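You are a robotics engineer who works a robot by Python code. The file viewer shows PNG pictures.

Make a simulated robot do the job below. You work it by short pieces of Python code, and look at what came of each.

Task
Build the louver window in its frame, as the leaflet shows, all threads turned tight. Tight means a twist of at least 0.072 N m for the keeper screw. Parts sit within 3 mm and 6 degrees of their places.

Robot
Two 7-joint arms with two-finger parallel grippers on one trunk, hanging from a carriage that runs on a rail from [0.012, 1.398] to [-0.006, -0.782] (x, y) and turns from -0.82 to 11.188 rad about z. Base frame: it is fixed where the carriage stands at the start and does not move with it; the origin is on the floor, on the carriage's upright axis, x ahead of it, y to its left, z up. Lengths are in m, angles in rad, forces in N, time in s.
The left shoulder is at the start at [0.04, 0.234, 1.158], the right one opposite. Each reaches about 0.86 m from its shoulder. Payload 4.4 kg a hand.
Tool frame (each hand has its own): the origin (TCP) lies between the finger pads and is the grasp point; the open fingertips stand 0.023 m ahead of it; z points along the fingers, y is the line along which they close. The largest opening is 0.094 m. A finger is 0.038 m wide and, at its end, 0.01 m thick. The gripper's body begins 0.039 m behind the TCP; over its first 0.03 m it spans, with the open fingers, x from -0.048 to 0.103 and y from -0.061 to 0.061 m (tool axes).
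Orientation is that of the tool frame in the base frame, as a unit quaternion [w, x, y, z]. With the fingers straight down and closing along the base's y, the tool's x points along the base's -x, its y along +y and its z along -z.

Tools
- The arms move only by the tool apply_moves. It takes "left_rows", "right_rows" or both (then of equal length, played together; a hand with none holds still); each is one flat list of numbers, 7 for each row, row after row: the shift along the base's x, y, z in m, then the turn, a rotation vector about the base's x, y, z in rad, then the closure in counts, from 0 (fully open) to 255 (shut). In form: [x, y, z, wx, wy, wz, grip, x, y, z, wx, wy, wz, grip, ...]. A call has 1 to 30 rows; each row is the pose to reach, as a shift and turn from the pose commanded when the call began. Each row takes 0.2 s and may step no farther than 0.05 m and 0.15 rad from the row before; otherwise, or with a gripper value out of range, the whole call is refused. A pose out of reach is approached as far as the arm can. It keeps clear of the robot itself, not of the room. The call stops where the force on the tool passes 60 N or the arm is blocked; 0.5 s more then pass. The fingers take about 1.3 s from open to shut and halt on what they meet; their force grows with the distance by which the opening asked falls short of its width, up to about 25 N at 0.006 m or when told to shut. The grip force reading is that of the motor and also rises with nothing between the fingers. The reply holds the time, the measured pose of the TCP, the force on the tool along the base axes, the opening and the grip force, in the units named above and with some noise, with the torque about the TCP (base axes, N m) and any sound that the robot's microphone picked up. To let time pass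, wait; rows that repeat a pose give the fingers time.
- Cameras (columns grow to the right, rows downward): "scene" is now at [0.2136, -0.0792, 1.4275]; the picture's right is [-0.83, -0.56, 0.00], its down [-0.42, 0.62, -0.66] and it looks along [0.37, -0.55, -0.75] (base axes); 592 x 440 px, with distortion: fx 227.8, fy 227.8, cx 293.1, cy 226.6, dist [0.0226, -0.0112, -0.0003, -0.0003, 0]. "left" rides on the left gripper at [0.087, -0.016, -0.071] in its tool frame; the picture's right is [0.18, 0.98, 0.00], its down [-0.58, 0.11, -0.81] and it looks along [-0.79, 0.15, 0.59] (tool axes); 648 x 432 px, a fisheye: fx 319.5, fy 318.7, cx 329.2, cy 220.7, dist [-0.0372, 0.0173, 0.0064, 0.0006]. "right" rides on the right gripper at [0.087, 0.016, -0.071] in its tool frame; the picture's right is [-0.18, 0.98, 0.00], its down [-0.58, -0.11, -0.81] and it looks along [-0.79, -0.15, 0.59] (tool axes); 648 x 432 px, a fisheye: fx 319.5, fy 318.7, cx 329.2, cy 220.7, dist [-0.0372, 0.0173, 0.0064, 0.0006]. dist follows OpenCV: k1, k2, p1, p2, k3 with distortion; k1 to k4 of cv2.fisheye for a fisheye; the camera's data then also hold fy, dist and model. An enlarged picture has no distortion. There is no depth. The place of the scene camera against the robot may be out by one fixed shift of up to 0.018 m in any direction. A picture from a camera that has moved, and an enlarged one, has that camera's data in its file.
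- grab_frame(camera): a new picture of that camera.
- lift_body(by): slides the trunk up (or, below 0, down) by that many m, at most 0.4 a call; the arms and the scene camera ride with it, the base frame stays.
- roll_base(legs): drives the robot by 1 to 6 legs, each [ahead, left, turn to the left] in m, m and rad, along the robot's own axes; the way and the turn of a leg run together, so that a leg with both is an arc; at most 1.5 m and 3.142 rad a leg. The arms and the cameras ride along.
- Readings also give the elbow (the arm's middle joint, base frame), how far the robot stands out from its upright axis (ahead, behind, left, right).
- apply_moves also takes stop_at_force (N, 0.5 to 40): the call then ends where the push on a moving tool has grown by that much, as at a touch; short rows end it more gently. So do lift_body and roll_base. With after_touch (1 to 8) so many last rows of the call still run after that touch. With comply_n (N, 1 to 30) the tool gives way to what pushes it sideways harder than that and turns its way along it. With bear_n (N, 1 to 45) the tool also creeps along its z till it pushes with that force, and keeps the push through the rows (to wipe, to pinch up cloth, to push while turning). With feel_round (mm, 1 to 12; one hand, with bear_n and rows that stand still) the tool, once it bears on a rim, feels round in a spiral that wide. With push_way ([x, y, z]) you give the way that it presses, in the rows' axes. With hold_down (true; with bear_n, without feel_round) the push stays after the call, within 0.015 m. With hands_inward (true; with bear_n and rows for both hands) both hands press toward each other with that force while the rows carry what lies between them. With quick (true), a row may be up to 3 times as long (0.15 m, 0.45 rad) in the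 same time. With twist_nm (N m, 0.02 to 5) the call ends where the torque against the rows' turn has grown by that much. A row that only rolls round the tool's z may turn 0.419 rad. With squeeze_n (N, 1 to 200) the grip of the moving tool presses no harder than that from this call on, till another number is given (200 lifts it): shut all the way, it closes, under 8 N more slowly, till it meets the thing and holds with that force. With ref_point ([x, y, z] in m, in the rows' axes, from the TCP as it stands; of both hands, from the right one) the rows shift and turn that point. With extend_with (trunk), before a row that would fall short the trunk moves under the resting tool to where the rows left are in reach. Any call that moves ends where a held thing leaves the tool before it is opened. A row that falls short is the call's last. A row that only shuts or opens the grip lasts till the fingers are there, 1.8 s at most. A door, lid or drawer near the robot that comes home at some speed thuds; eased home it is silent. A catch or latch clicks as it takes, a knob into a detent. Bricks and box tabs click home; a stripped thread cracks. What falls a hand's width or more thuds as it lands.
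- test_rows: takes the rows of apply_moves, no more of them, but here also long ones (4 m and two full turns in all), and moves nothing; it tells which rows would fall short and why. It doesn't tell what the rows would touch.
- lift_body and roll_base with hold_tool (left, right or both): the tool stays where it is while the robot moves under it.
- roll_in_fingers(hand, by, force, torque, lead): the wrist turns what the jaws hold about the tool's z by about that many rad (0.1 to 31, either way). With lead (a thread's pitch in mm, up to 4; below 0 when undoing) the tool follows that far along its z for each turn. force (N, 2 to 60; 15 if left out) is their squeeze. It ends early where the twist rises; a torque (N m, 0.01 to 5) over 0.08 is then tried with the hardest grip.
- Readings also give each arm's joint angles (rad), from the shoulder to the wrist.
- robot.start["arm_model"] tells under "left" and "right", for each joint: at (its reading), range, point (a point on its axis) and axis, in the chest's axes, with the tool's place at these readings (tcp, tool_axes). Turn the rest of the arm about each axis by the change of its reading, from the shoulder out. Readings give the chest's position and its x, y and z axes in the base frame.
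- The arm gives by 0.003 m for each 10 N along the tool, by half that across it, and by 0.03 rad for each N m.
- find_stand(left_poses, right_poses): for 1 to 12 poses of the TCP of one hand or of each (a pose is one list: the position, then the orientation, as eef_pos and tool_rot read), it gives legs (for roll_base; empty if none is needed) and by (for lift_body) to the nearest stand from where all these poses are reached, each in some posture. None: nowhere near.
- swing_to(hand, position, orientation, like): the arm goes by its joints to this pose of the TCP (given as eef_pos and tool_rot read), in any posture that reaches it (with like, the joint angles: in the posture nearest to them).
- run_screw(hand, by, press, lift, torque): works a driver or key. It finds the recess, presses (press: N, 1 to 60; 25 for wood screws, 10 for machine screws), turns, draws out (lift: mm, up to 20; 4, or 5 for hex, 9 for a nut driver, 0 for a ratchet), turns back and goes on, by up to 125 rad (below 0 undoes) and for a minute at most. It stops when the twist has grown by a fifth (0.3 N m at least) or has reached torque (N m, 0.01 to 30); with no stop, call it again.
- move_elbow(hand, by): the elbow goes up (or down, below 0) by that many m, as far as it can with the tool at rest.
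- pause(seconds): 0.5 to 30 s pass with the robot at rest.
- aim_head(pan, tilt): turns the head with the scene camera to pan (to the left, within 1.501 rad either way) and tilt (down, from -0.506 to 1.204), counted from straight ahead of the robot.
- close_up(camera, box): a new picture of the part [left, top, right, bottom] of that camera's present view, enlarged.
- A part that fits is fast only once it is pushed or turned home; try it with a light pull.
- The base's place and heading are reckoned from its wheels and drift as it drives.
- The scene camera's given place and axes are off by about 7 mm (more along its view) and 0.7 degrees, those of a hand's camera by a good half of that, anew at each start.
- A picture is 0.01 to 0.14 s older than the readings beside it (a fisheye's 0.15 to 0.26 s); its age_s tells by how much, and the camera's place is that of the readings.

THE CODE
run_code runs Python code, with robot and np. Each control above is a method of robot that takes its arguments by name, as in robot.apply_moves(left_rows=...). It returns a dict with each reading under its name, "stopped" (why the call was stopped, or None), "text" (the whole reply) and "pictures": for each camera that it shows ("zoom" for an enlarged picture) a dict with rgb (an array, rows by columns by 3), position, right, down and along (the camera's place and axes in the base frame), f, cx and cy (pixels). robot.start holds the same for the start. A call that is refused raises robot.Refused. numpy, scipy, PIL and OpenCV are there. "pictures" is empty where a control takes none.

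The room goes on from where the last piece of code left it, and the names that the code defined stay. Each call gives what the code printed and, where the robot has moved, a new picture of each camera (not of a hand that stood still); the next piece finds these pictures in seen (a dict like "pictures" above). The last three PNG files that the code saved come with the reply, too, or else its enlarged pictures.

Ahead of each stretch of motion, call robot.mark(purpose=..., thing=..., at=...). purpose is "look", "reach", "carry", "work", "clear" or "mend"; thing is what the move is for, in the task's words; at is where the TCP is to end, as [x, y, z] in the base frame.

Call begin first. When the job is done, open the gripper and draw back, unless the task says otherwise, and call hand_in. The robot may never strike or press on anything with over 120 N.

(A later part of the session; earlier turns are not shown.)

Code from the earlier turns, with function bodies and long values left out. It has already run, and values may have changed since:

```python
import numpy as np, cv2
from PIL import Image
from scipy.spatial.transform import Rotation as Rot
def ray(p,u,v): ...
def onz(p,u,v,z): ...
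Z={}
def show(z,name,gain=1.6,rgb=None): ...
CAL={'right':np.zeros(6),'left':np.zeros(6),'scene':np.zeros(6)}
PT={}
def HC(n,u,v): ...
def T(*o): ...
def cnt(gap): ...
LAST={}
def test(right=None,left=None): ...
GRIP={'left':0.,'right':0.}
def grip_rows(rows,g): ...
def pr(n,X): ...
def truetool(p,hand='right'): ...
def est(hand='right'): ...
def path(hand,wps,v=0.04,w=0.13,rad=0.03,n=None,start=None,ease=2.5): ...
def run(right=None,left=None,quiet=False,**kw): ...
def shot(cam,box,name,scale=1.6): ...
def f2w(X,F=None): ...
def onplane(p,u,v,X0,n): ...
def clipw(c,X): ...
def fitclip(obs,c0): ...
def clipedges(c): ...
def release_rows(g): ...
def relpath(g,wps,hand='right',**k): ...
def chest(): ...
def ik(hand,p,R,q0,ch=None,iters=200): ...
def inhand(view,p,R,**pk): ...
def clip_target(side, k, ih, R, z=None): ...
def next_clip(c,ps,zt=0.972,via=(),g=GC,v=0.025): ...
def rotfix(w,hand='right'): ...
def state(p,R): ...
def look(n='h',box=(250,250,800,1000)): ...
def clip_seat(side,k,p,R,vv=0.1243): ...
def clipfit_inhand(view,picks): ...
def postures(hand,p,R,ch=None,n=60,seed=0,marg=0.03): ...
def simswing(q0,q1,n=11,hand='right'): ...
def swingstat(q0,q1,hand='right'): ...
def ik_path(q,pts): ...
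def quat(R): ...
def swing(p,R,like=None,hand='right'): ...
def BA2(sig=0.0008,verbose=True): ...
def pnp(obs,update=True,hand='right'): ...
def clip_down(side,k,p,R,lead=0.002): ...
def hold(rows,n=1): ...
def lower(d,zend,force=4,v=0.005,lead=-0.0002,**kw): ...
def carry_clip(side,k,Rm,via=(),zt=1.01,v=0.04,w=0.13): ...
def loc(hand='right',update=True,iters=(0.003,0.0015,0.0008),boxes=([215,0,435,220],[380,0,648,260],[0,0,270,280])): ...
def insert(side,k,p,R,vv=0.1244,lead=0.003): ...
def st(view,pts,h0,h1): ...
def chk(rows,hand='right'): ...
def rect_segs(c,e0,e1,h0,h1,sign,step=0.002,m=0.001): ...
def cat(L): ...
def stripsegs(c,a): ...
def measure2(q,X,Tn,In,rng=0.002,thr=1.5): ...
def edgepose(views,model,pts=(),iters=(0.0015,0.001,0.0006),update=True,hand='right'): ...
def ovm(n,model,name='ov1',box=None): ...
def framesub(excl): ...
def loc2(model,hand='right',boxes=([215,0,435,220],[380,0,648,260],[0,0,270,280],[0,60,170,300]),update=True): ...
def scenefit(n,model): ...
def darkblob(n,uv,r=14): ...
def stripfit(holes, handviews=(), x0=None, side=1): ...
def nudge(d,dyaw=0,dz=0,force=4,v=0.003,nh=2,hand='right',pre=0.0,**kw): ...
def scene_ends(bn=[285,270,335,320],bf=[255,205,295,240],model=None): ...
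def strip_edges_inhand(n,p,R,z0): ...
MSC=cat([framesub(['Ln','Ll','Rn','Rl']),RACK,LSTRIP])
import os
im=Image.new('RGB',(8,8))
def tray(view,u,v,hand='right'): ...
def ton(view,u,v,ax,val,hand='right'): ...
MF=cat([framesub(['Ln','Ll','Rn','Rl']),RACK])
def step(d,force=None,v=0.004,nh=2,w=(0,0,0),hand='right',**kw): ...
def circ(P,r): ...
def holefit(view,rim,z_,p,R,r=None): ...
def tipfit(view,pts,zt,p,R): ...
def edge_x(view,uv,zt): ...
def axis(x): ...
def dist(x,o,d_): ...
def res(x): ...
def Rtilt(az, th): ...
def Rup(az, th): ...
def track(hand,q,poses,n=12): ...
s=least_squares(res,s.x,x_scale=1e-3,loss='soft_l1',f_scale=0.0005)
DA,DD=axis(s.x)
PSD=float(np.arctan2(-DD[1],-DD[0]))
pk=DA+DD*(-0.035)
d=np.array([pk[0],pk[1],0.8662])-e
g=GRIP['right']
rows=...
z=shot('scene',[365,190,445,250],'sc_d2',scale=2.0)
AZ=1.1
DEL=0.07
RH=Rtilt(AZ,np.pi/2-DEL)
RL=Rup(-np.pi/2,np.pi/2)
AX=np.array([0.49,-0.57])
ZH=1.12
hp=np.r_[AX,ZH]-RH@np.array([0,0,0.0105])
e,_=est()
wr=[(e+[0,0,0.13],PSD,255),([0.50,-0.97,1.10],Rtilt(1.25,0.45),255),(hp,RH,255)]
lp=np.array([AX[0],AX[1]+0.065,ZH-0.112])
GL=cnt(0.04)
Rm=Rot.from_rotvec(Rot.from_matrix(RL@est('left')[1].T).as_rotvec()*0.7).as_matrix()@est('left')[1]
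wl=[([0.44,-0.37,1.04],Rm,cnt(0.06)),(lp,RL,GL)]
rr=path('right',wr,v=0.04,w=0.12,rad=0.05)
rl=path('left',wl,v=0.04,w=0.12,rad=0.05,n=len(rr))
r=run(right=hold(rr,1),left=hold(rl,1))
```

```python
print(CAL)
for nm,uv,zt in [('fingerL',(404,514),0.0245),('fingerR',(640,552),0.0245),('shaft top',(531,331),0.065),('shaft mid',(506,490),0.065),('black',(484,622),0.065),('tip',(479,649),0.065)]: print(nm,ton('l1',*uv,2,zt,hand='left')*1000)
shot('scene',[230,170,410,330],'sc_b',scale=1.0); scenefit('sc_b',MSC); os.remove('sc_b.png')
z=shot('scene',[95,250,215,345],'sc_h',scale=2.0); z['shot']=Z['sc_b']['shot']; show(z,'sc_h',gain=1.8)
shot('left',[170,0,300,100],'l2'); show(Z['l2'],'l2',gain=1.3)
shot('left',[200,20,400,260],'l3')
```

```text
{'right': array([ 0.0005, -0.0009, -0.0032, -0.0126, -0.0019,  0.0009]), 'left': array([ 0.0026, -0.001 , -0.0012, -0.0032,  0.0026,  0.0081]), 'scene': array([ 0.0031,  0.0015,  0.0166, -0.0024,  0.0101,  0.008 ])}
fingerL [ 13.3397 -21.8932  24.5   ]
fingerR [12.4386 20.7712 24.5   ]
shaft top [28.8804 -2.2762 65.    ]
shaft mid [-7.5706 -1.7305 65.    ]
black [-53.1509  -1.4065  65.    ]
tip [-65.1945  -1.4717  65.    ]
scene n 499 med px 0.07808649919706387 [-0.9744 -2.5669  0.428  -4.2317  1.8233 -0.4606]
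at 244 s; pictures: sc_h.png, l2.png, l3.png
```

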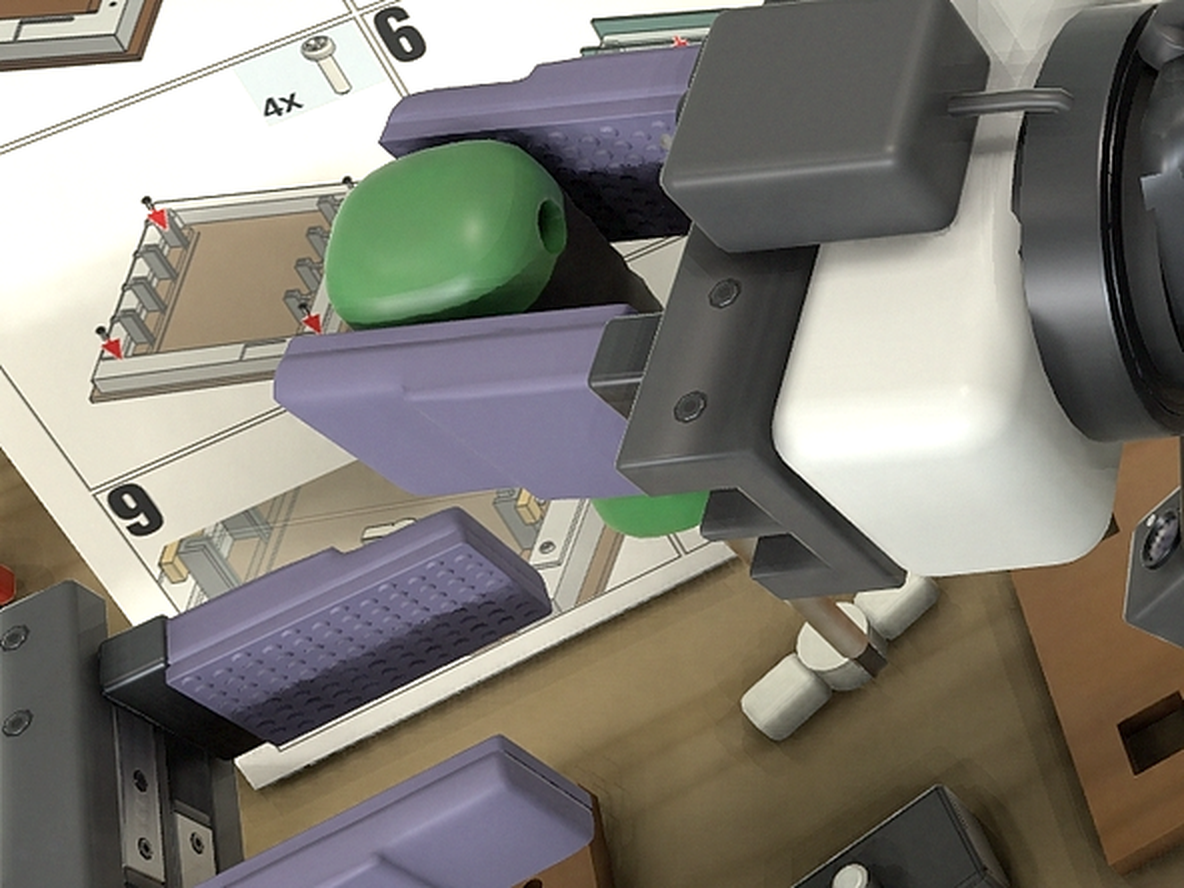

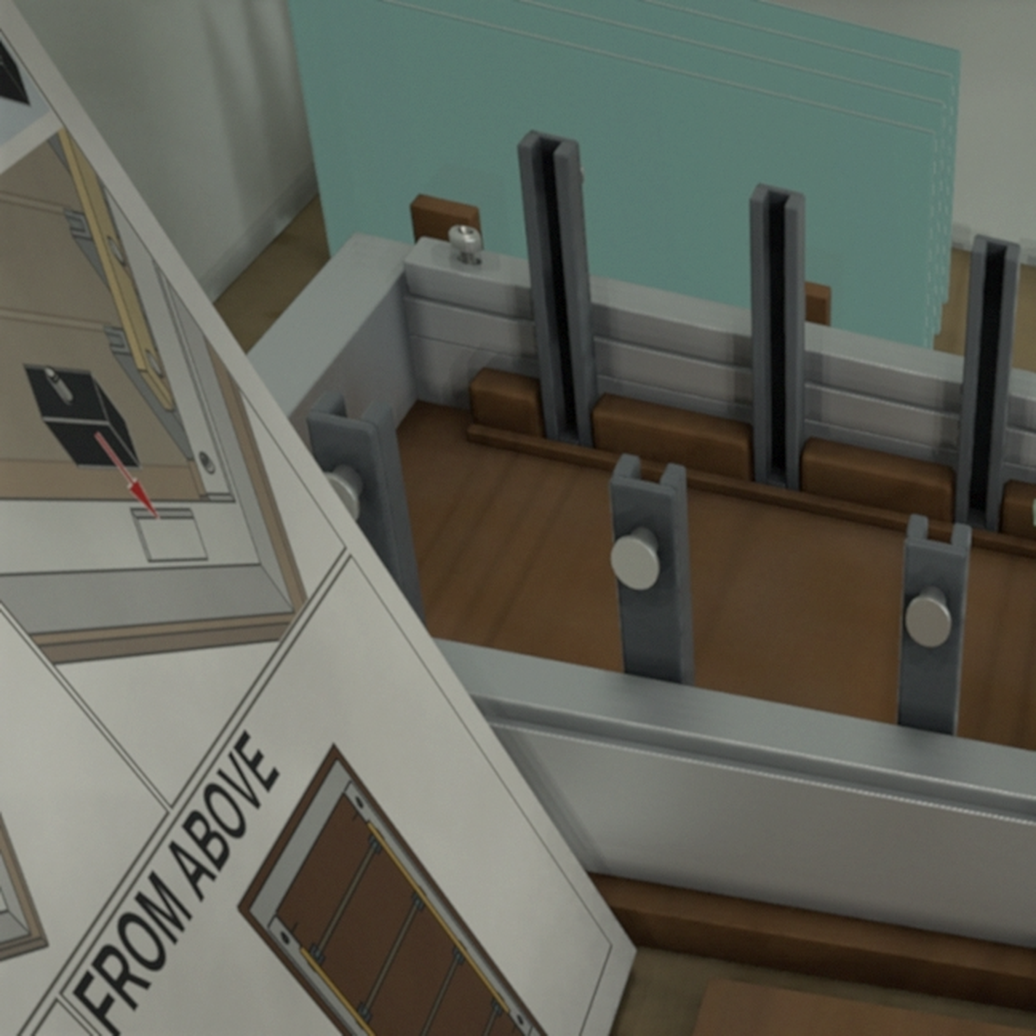

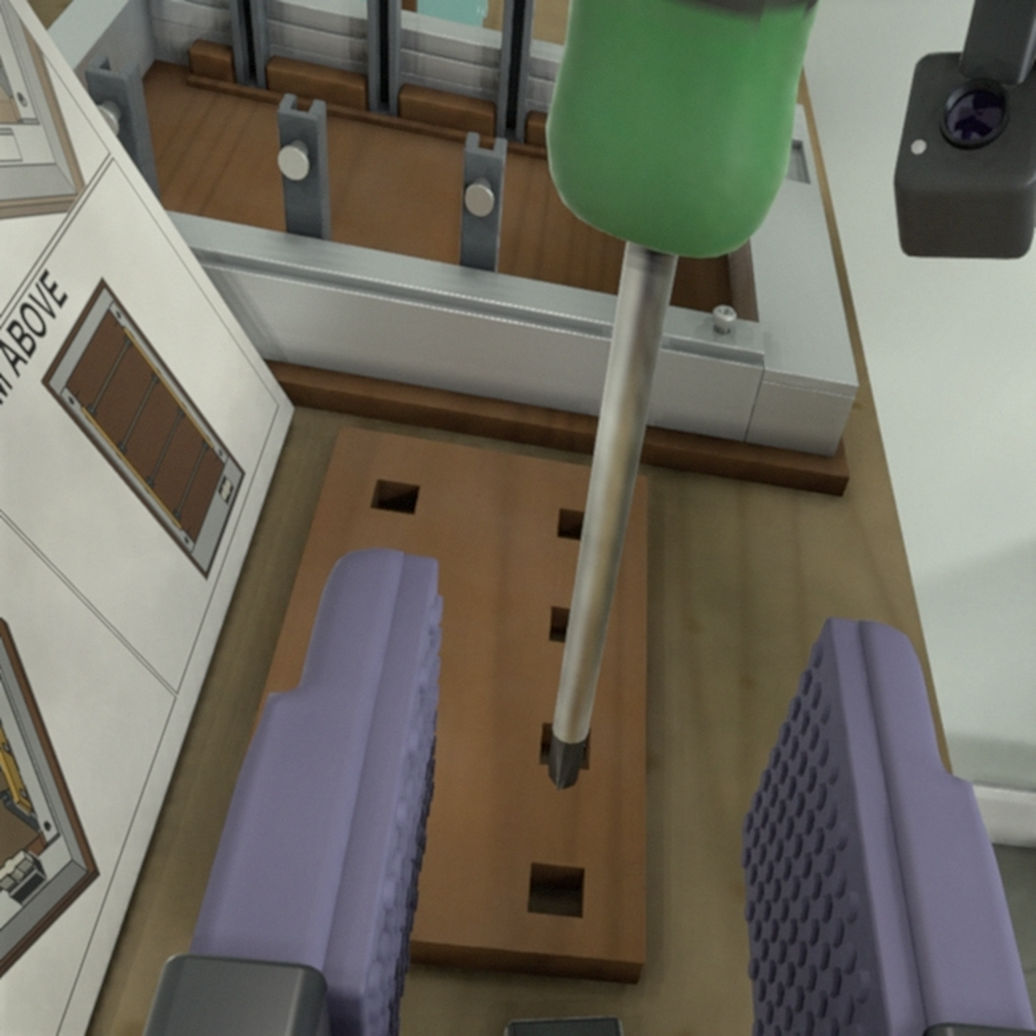

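```python
HEAD={k:f2w(np.array([u_,v_,0.892])) for k,(u_,v_) in dict(Ln=(-0.1279,0.1226),Lf=(0.128,0.1226),Rn=(-0.128,-0.1226),Rf=(0.1283,-0.1226)).items()}
print([Z[n_]['shot'] for n_ in ('l1','l2','l3')])
pl_,Rl_=pnp([('l3','gF4fr',374,480),('l3','gF4nr',420,485),('l3','gF4nl',417,514),('l3','gF4fl',371,510),('l3','gN1fr',531,864),('l3','gN1nr',585,868),('l3','gN1nl',583,917),('l3','gN1fl',528,912),('l3','FrNL',857,385),('l3',HEAD['Ln'],725,312),('l2',HEAD['Rf'],465,231),('l1','stud',490,831)],update=False,hand='left')
def line2(v,uv):
    o,d=ray(*HC(v,*uv)); return o[:2],d[:2]/np.linalg.norm(d[:2])
for a_,b_ in ((('l1',(211,3)),('sc_f',(668,0))),(('l1',(216,31)),('sc_f',(530,480)))):
    o1,d1=line2(*a_); o2,d2=line2(*b_); t=np.linalg.solve(np.c_[d1,-d2],o2-o1); print('wall corner',o1+t[0]*d1)
def plane(v,a,b):
    o,d1=ray(*HC(v,*a)); _,d2=ray(*HC(v,*b)); n=np.cross(d1,d2); return o,n/np.linalg.norm(n)
def axis2(P1,P2,zs):
    return [np.linalg.solve(np.array([P1[1],P2[1],[0,0,1.]]),[P1[0]@P1[1],P2[0]@P2[1],z_]) for z_ in zs]
print(axis2(plane('l3',(651,255),(570,740)),plane('sc_h',(432,222),(862,648)),(1.14,1.02,0.95)))
print('leaf corner',T(('r1',207,247),('sc_g',361,308)))
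a=np.array(Image.open('l1.png')); Image.fromarray(a[0:120,150:300]).resize((900,720),Image.LANCZOS).save('c.png')
```

```text
['left_0.5057_-0.4341_1.0953_-0.9832_0.0039', 'left_0.5057_-0.4341_1.0953_-0.9832_0.0039', 'left_0.5057_-0.4341_1.0953_-0.9832_0.0039']
res [3.7 0.6 2.7 1.7 1.7 1.  1.2 0.2 0.9 1.7 1.4 1.8]
true [ 0.4888 -0.5025  1.0106] psi 1.2537 [-0.0076 -1.    ] -est [-1.1687  2.484   2.6033] -rep [-0.7733  2.2961  2.5198]
wall corner [ 0.7827 -1.3966]
wall corner [ 0.7811 -1.3942]
[array([ 0.4905, -0.5722,  1.14  ]), array([ 0.4898, -0.573 ,  1.02  ]), array([ 0.4894, -0.5734,  0.95  ])]
leaf corner (array([ 0.5062, -0.693 ,  1.1369]), array([127.01, 127.01]))
at 244 s; pictures: c.png
```

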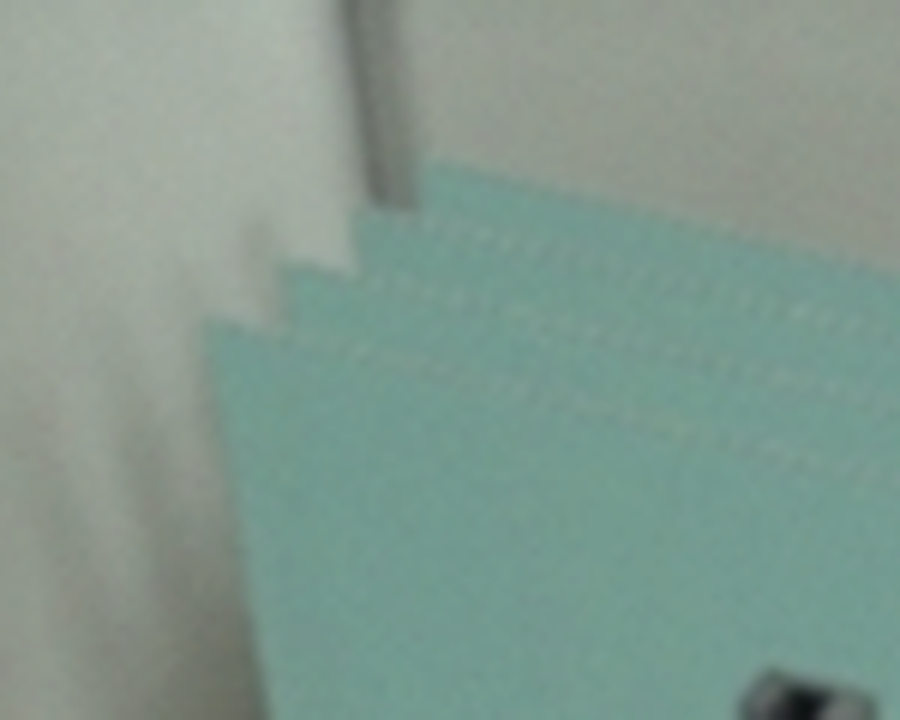

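```python
el,_=est('left'); tl=el+[0.0011,-0.067,-0.004]
robot.mark(purpose='reach',thing='screwdriver',at=[float(x) for x in tl])
rl=path('left',[(tl,RL,cnt(0.02))],v=0.02)
chk(rl,'left'); r=run(left=hold(rl,2))
shot('left',[200,20,440,260],'l4')
for nm,uv,zt in []: pass
```

```text
6 every row is in reach
left est [ 0.4911 -0.572   1.004 ] psi 0.6864 | rep-est [-1.024  -0.0178 -0.7166] [ 2.2072 -3.8003  0.6346] 
   F [0.0, -0.3, -0.5] T [-0.01, -0.02, 0.01] gap 0.0206 0.1 q [0.97, 0.222, -1.117, 1.347, 2.431, -1.061, 1.71]
at 247 s; pictures: scene, left, l4.png
```

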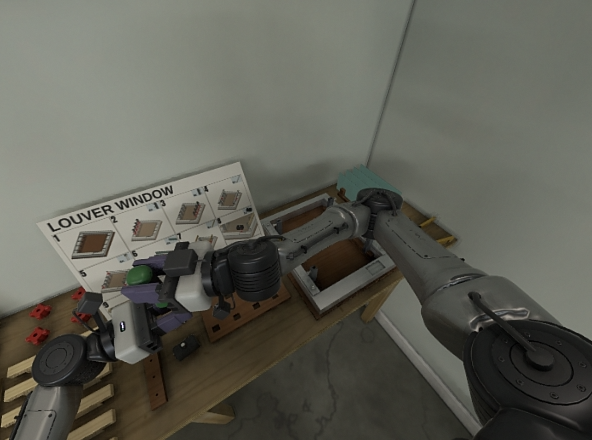

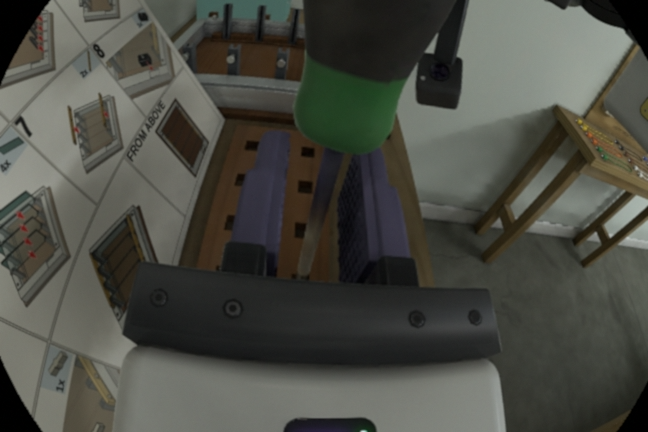

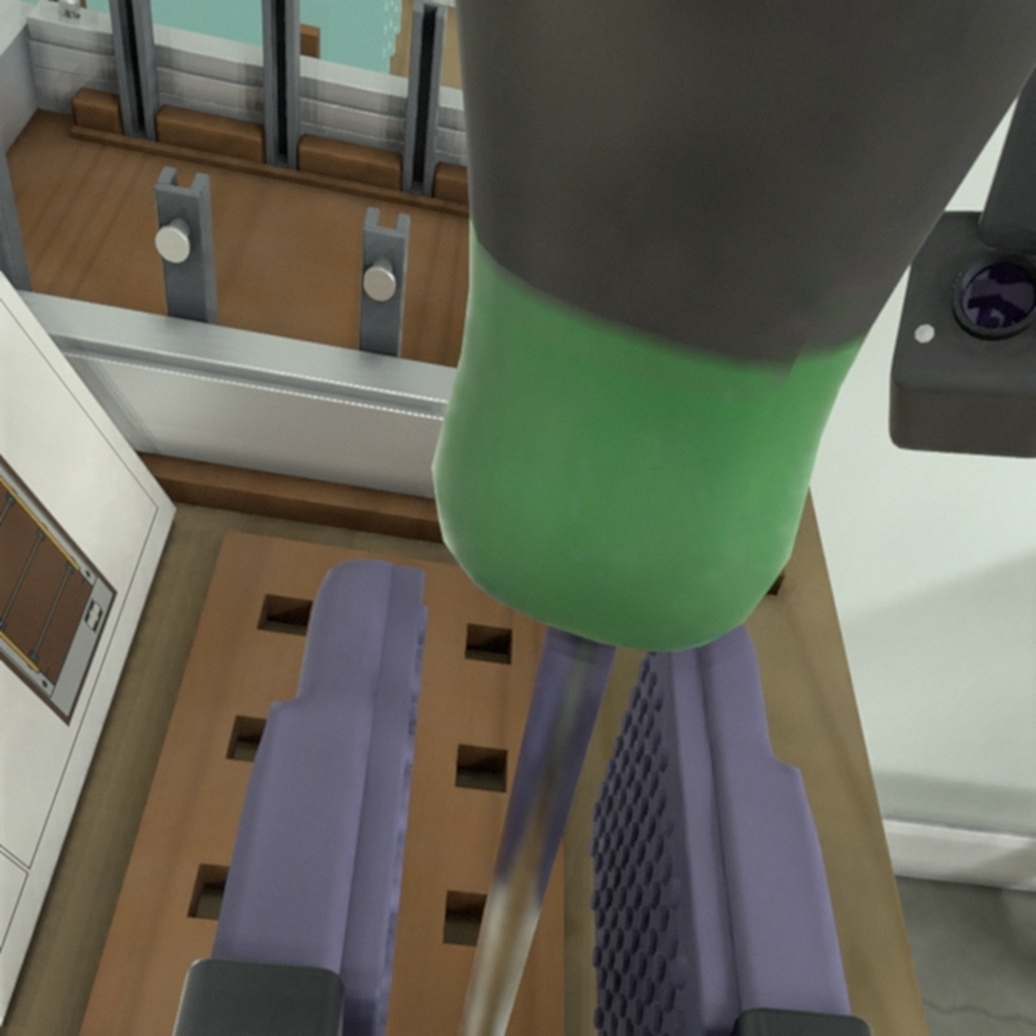

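```python
for uv in [(580,640),(520,900),(487,1030)]: print(ton('l4',*uv,2,0.003,hand='left')*1000)
print(ton('l4',424,571,2,0.0245,hand='left')*1000)
e,_=est(); c_=e+RH@np.array([0,0,0.0105]); print(c_)
def swingrows(c_,off0,off1,th0,th1,az,g,n=12):
    e,Re=est(); rows=[]
    t=np.linspace(0,1,n+1)[1:]; t=0.5*t+0.5*(0.5-0.5*np.cos(np.pi*t))
    for t_ in t:
        R_=Rtilt(az,th0+(th1-th0)*t_); p_=c_-R_@np.array([0,0,off0+(off1-off0)*t_**2])
        rows.append(np.r_[p_-e,Rot.from_matrix(R_@Re.T).as_rotvec(),g])
    return np.array(rows)
G48=cnt(0.048)
rs=np.vstack([release_rows(G48),swingrows(c_,0.0105,0,np.pi/2-DEL,0,AZ,G48,n=14)]); print(np.abs(np.diff(rs[:,3:6],axis=0)).max())
test(right=rs)
r=run(left=np.array([[0,0,0,0,0,0,255]])); print(r['right_force'],r['right_ft_torque'])
shot('left',[200,20,440,260],'l5'); shot('right',[150,0,500,330],'r2')
```

```text
[25.3084  0.0936  3.    ]
[-14.5845   0.8564   3.    ]
[-46.4485   1.052    3.    ]
[ 13.2085 -13.9807  24.5   ]
[ 0.49 -0.57  1.12]
0.1221751882249501
every row is in reach
left est [ 0.4911 -0.572   1.004 ] psi 0.6864 | rep-est [-1.2558  0.4689 -1.5902] [ 1.6315  1.5794 -1.6678] 
   F [-0.7, 1.3, -1.7] T [0.09, 0.15, 0.02] gap 0.0053 25.1 q [0.97, 0.222, -1.119, 1.349, 2.431, -1.059, 1.714]
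[0.5, 0.0, -1.6] [-0.13, -0.25, 0.03]
at 247 s; pictures: scene, left, l5.png, r2.png
```

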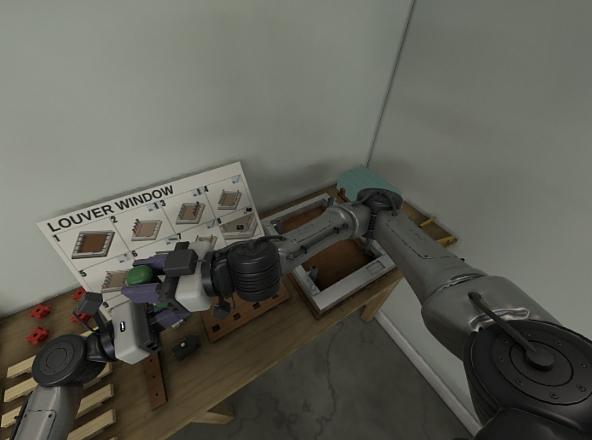

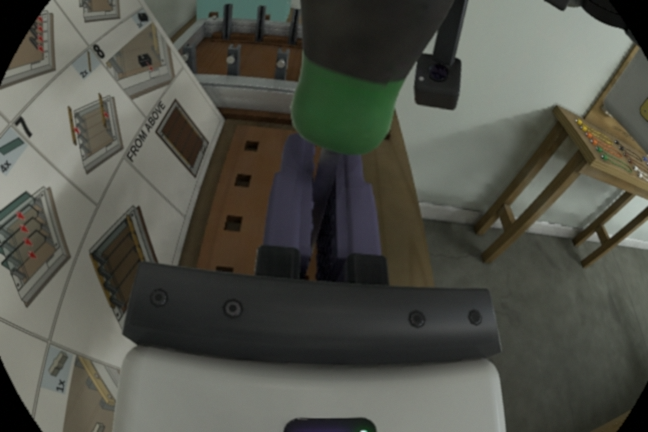

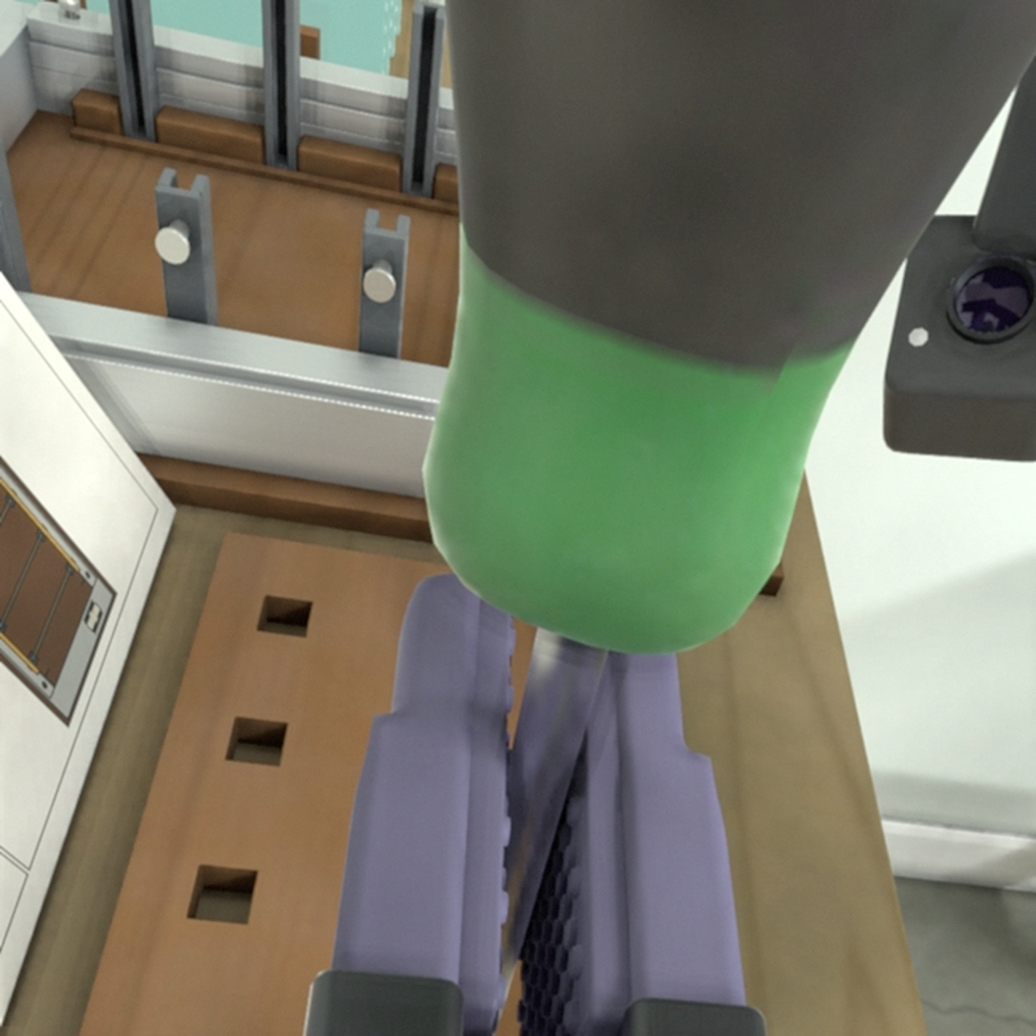

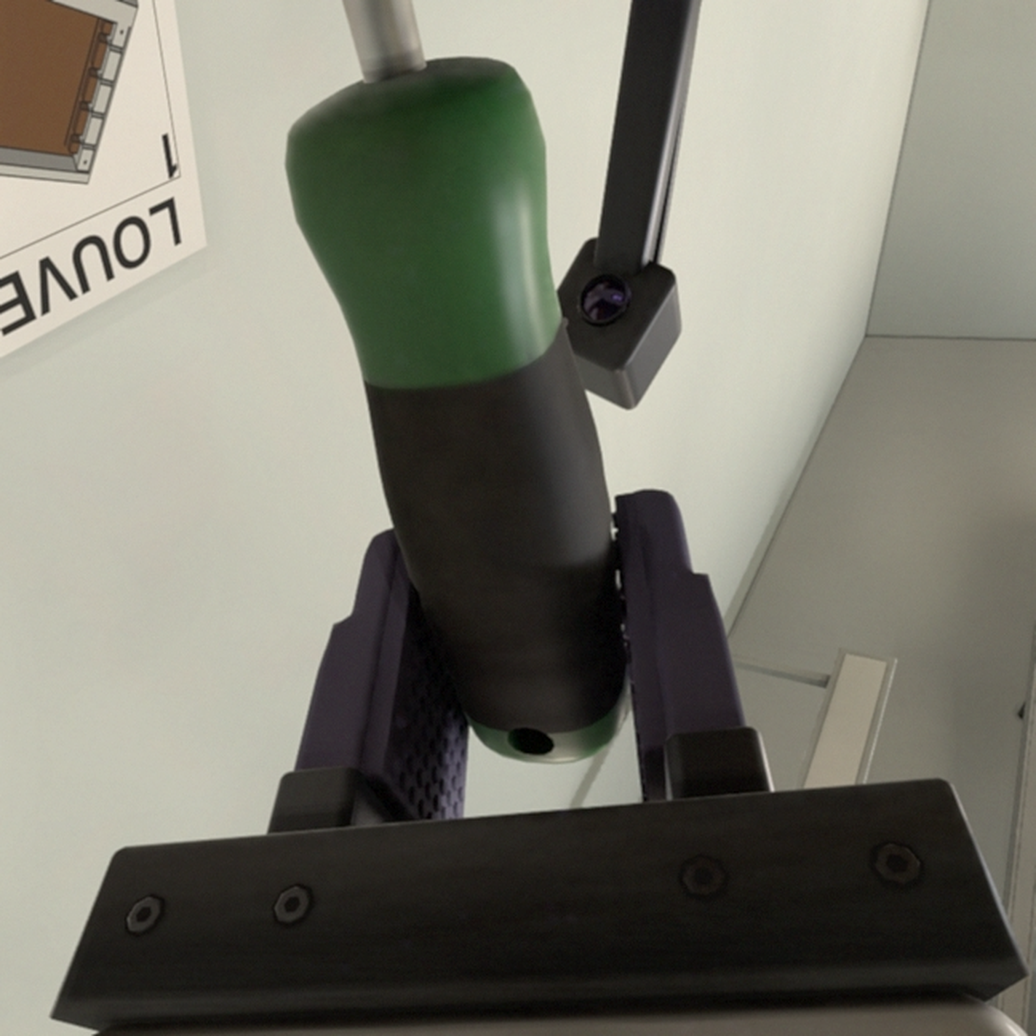

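```python
robot.mark(purpose='reach',thing='screwdriver',at=[float(x) for x in c_])
r=run(right=hold(rs,2)); print(r['left_force'],r['left_ft_torque'],r['left_finger_gap'])
shot('right',[190,0,470,280],'r3'); shot('left',[200,20,440,260],'l6')
shot('scene',[230,170,410,330],'sc_b',scale=1.0); scenefit('sc_b',MSC); os.remove('sc_b.png')
z=shot('scene',[95,240,225,370],'sc_i',scale=2.0); z['shot']=Z['sc_b']['shot']; show(z,'sc_i',gain=1.8)
```

```text
right est [ 0.49 -0.57  1.12] psi 1.1000 | rep-est [-0.0942 -0.8679  0.2138] [1.6378 1.8959 2.582 ] 
   F [-0.1, -0.3, 0.9] T [-0.01, -0.01, 0.01] gap 0.0477 0.2 q [1.684, 0.548, -1.421, 1.798, 1.716, -1.749, 0.6]
[0.5, 0.2, 0.9] [-0.03, -0.03, 0.0] 0.0053
scene n 585 med px 0.09246971004843893 [-2.2665 -2.3331  0.258  -3.8885  3.8863 -1.2674]
at 252 s; pictures: scene, right, left, r3.png, l6.png, sc_i.png
```

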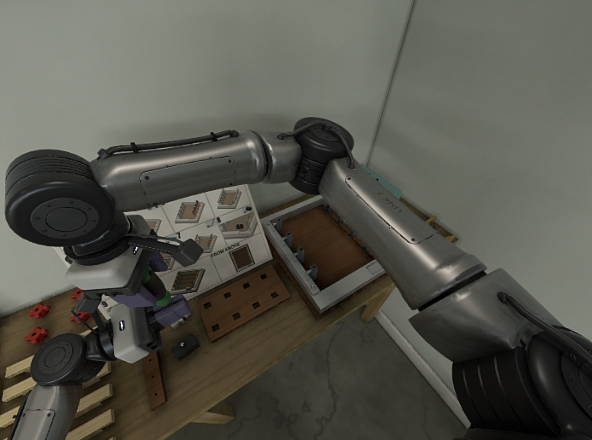

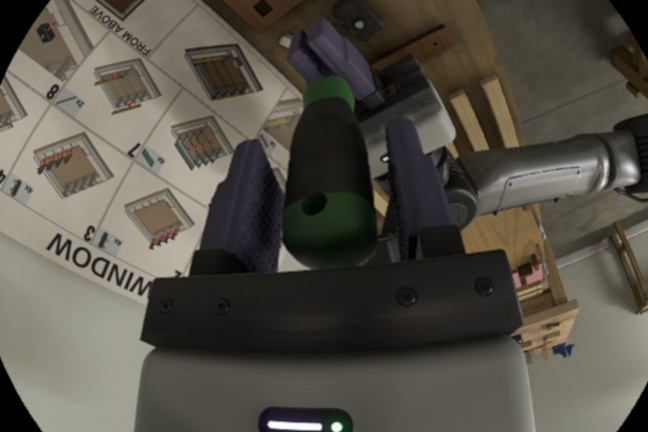

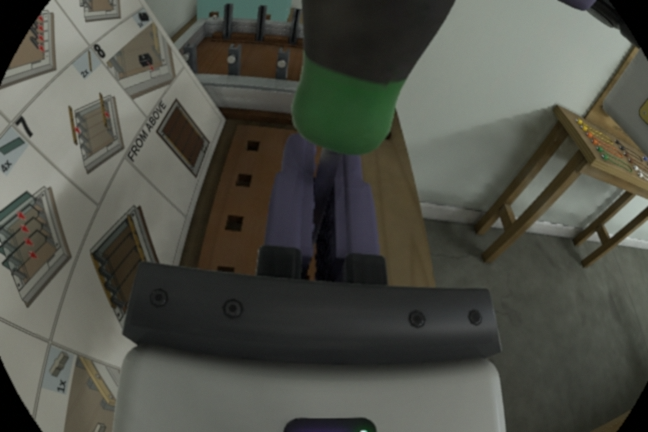

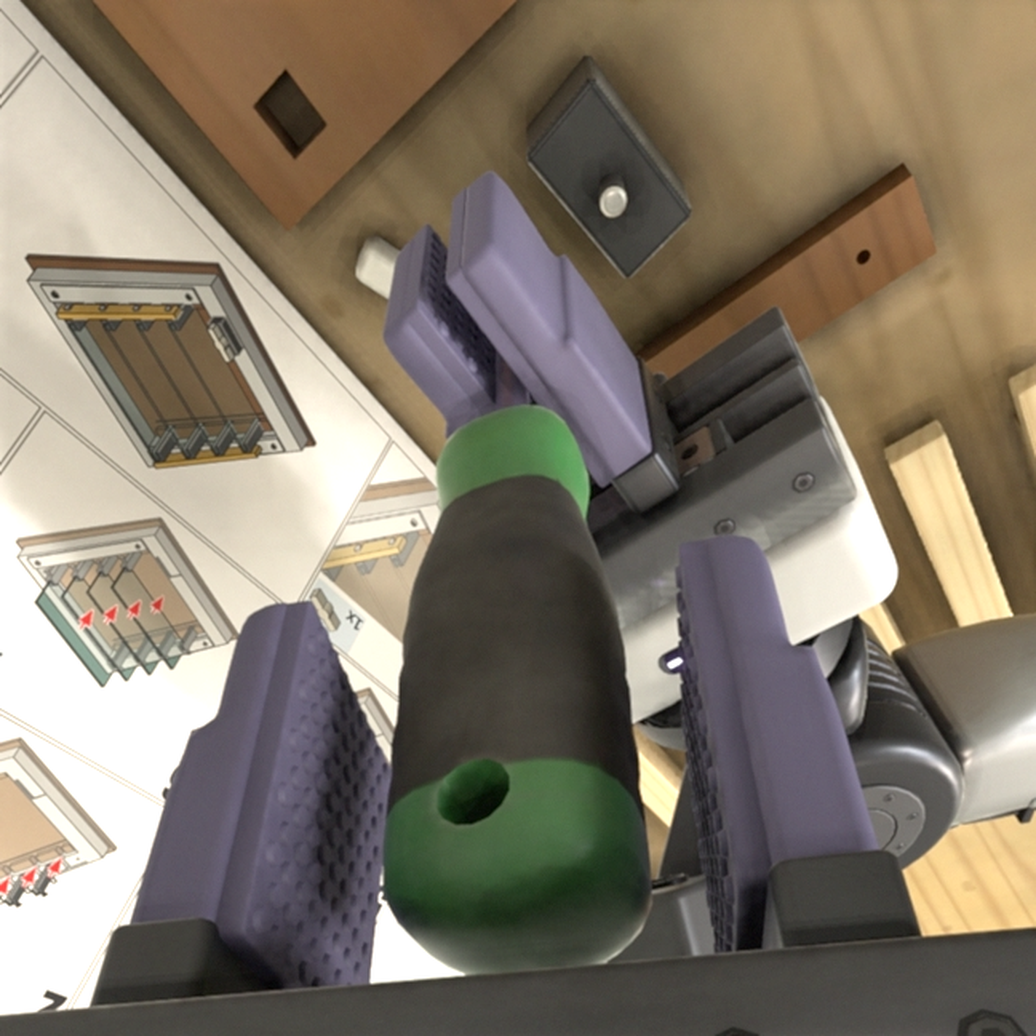

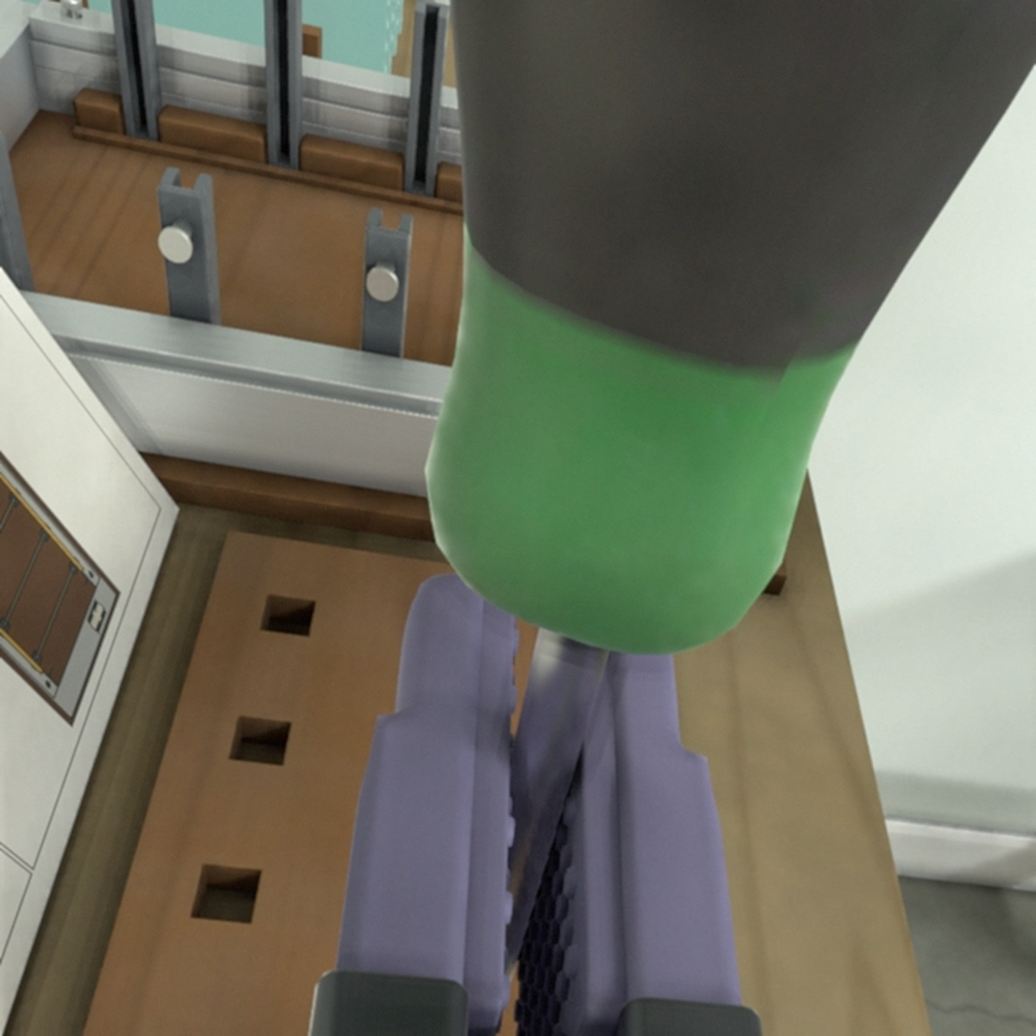

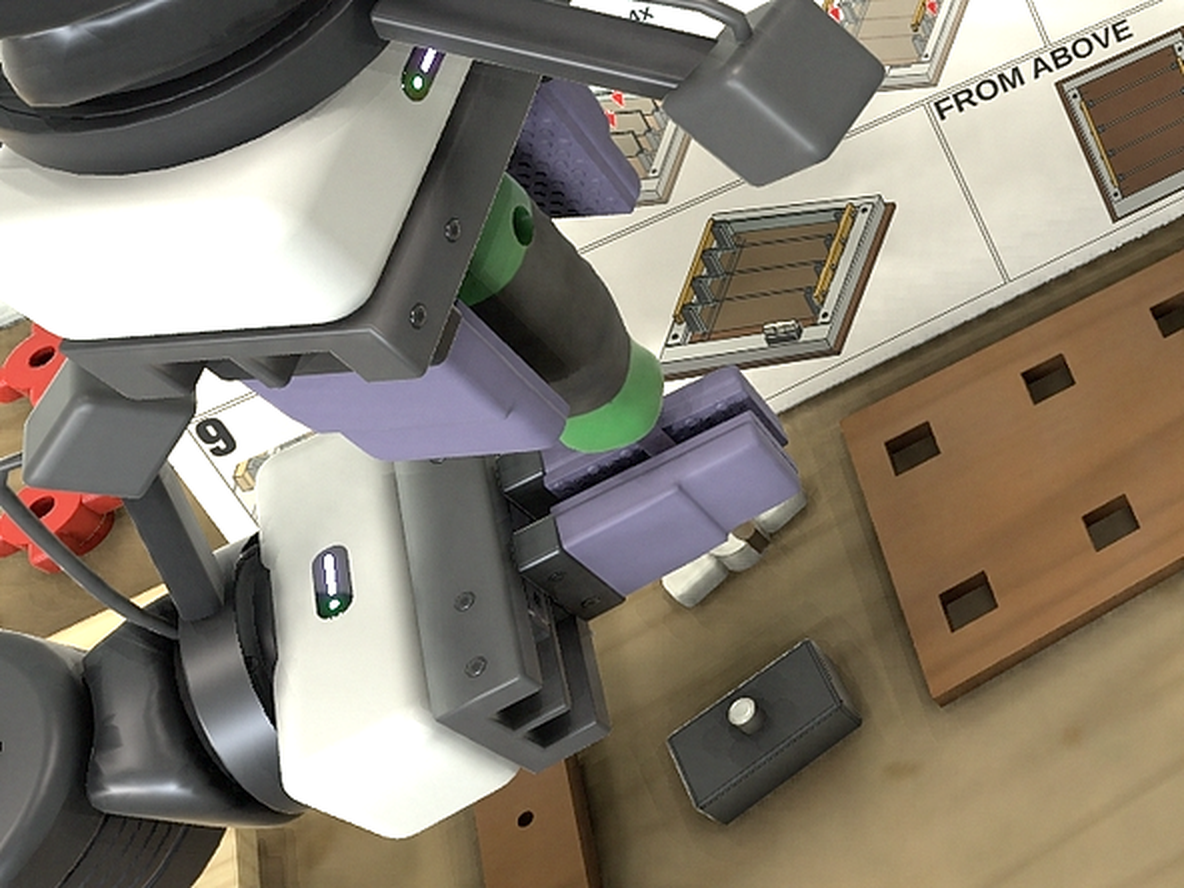

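```python
p3,R3=pnp([('r3','gF1fl',296,158),('r3','gF1fr',254,106),('r3','gF1nr',287,70),('r3','gF1nl',326,124),('r3','stud',612,203),('r3','K4',864,257),('r3','K3',690,451)][:6],update=False) if False else (None,None)
for k in ['gF1fl','gF1fr','gF1nr','gF1nl','stud','K4','K3','K2']: print(k,np.round(pr('r3',PT[k])),np.round(pr('sc_i',PT[k])))
p3,R3=truetool(Z['r3'])
X,e_=T(('r2',531,741),('r3',474,792)); print('hole r2/r3',R3.T@(X-p3)*1000,e_)
X,e_=T(('sc_i',521,225),('r3',474,792)); print('hole sc/r3',R3.T@(X-p3)*1000,e_)
a0=DA+DD*((np.array([0.5134,-1.1558,0.8704])-DA)@DD); print('hole rel axis',(np.array([0.5134,-1.1558,0.8704])-a0)*1000,(a0-DA)@DD)
z=shot('scene',[135,265,195,335],'sc_j',scale=2.0); z['shot']=Z['sc_b']['shot']; show(z,'sc_j',gain=2.2)
```

```text
gF1fl [290. 162.] [883. 443.]
gF1fr [249. 109.] [927. 421.]
gF1nr [281.  73.] [939. 453.]
gF1nl [322. 128.] [895. 476.]
stud [609. 205.] [740. 712.]
K4 [859. 260.] [ 564. 1054.]
K3 [762. 326.] [543. 932.]
K2 [675. 385.] [523. 821.]
hole r2/r3 [ 14.6876  -2.0631 -10.3533] [0.13 0.13]
hole sc/r3 [ 15.6285  -2.2832 -12.1513] [1.04 1.04]
hole rel axis [ 2.0784 -1.4876 14.5789] -0.046453865123681846
at 252 s; pictures: sc_j.png
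```

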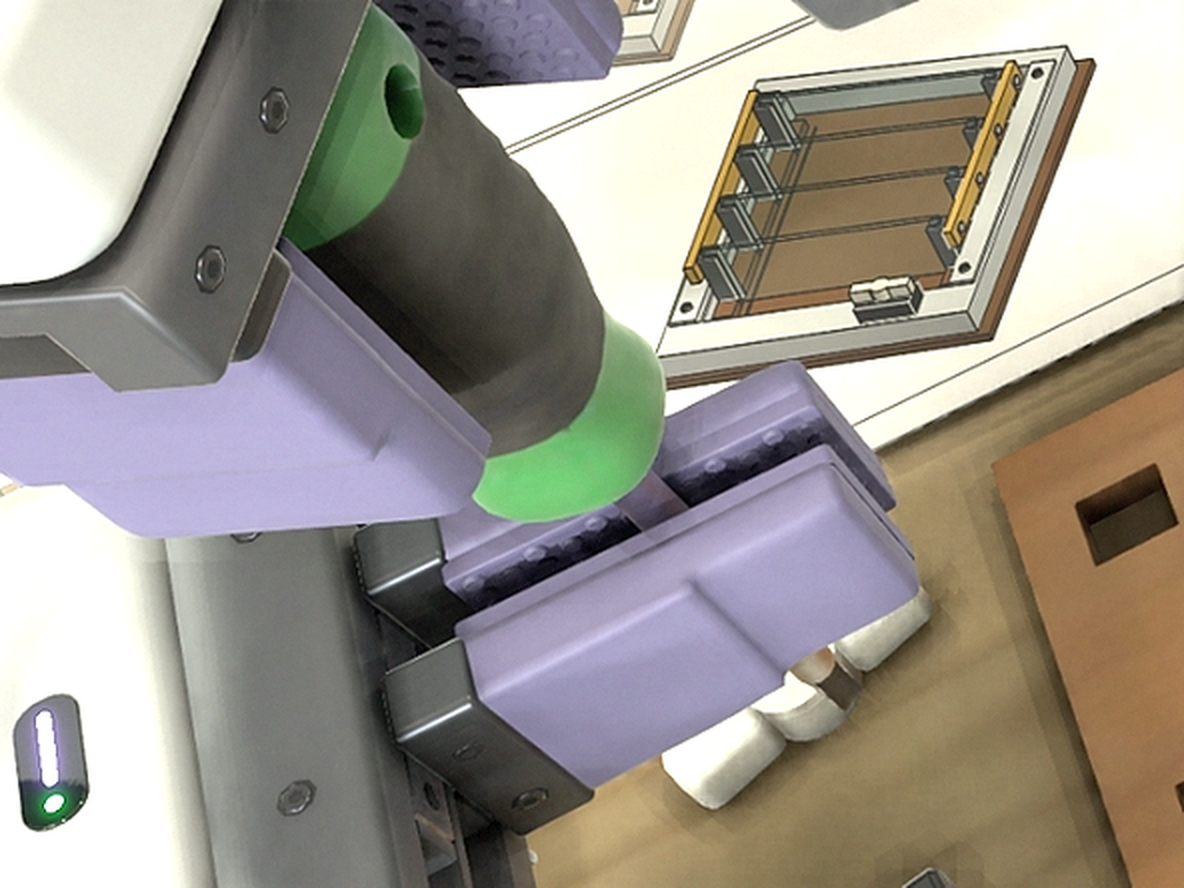

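```python
for uv in [(640,493),(820,664),(850,697)]: print(R3.T@(onplane(*HC('sc_j',*uv),p3,R3[:,1])-p3)*1000)
print('r3 shaft',ton('r3',513,385,1,0.0)*1000, ton('r3',513,385,0,0.0)*1000)
for a_,b_ in [((440,480),(589,480)),((410,620),(618,620)),((386,850),(649,850))]: print(ton('r3',(a_[0]+b_[0])/2,a_[1],0,0.0)*1000)
X,e_=T(('sc_j',405,102),('r3',474,792)); print('hole sc/r3',R3.T@(X-p3)*1000,e_)
im.save('s.png')
```

```text
[ 3.3856  0.     89.6294]
[  5.2435   0.     156.6804]
[  4.9606  -0.     171.3797]
r3 shaft [  2.4904   0.     100.6128] [  0.      -0.4857 105.5292]
[ 0.     -0.1578 72.3408]
[ 0.     -0.2135 34.8586]
[ 0.      0.2775 -8.5584]
hole sc/r3 [ 16.2395  -2.0186 -12.4602] [0.84 0.84]
at 252 s; pictures: s.png
```

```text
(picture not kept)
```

```python
e,Re=est(); d=Re@np.array([0.0008,0,0]); w=Re@np.array([0,0.019,0])
r=run(right=np.array([np.r_[d,w,G48],np.r_[d,w,G48],np.r_[d,w,255]])); print(r['left_force'],r['left_ft_torque'])
assert 0.03<r['right_finger_gap']<0.036
el,_=est('left'); lpark=np.array([0.40,-0.27,1.06])
robot.mark(purpose='clear',thing='screwdriver',at=[float(x) for x in lpark])
rl=relpath(cnt(0.03),[(el+[0,0.07,0],RL,cnt(0.04)),(lpark,RL,cnt(0.04))],hand='left',v=0.04)
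chk(rl,'left'); r=run(left=rl); print(r['right_force'],r['right_ft_torque'],r['right_finger_gap'])
shot('right',[270,0,390,120],'r4'); shot('right',[190,0,470,280],'r5')
z=shot('scene',[135,265,215,365],'sc_k',scale=2.0); z['shot']=Z['sc_b']['shot']; show(z,'sc_k',gain=2.2)
```

```text
right est [ 0.4896 -0.5707  1.12  ] psi 1.1000 | rep-est [ 0.9917 -1.3776 -1.0288] [-1.4171 -5.8105  2.8352] 
   F [-0.8, 0.8, -0.1] T [-0.03, -0.01, 0.0] gap 0.0331 25.5 q [1.688, 0.543, -1.426, 1.791, 1.721, -1.763, 0.6]
[0.8, -1.6, -0.1] [0.06, 0.07, -0.01]
12 every row is in reach
left est [ 0.4  -0.27  1.06] psi 0.6864 | rep-est [-3.4272  2.0979  0.9811] [ 3.     -0.3934 -2.2794] 
   F [-0.8, -0.1, 0.4] T [-0.01, 0.01, -0.02] gap 0.0397 0.0 q [0.934, 0.675, -0.777, 1.318, 2.58, -1.616, 1.759]
[0.4, 0.0, 0.1] [-0.01, -0.02, -0.01] 0.033
at 256 s; pictures: scene, right, left, r4.png, r5.png, sc_k.png
```

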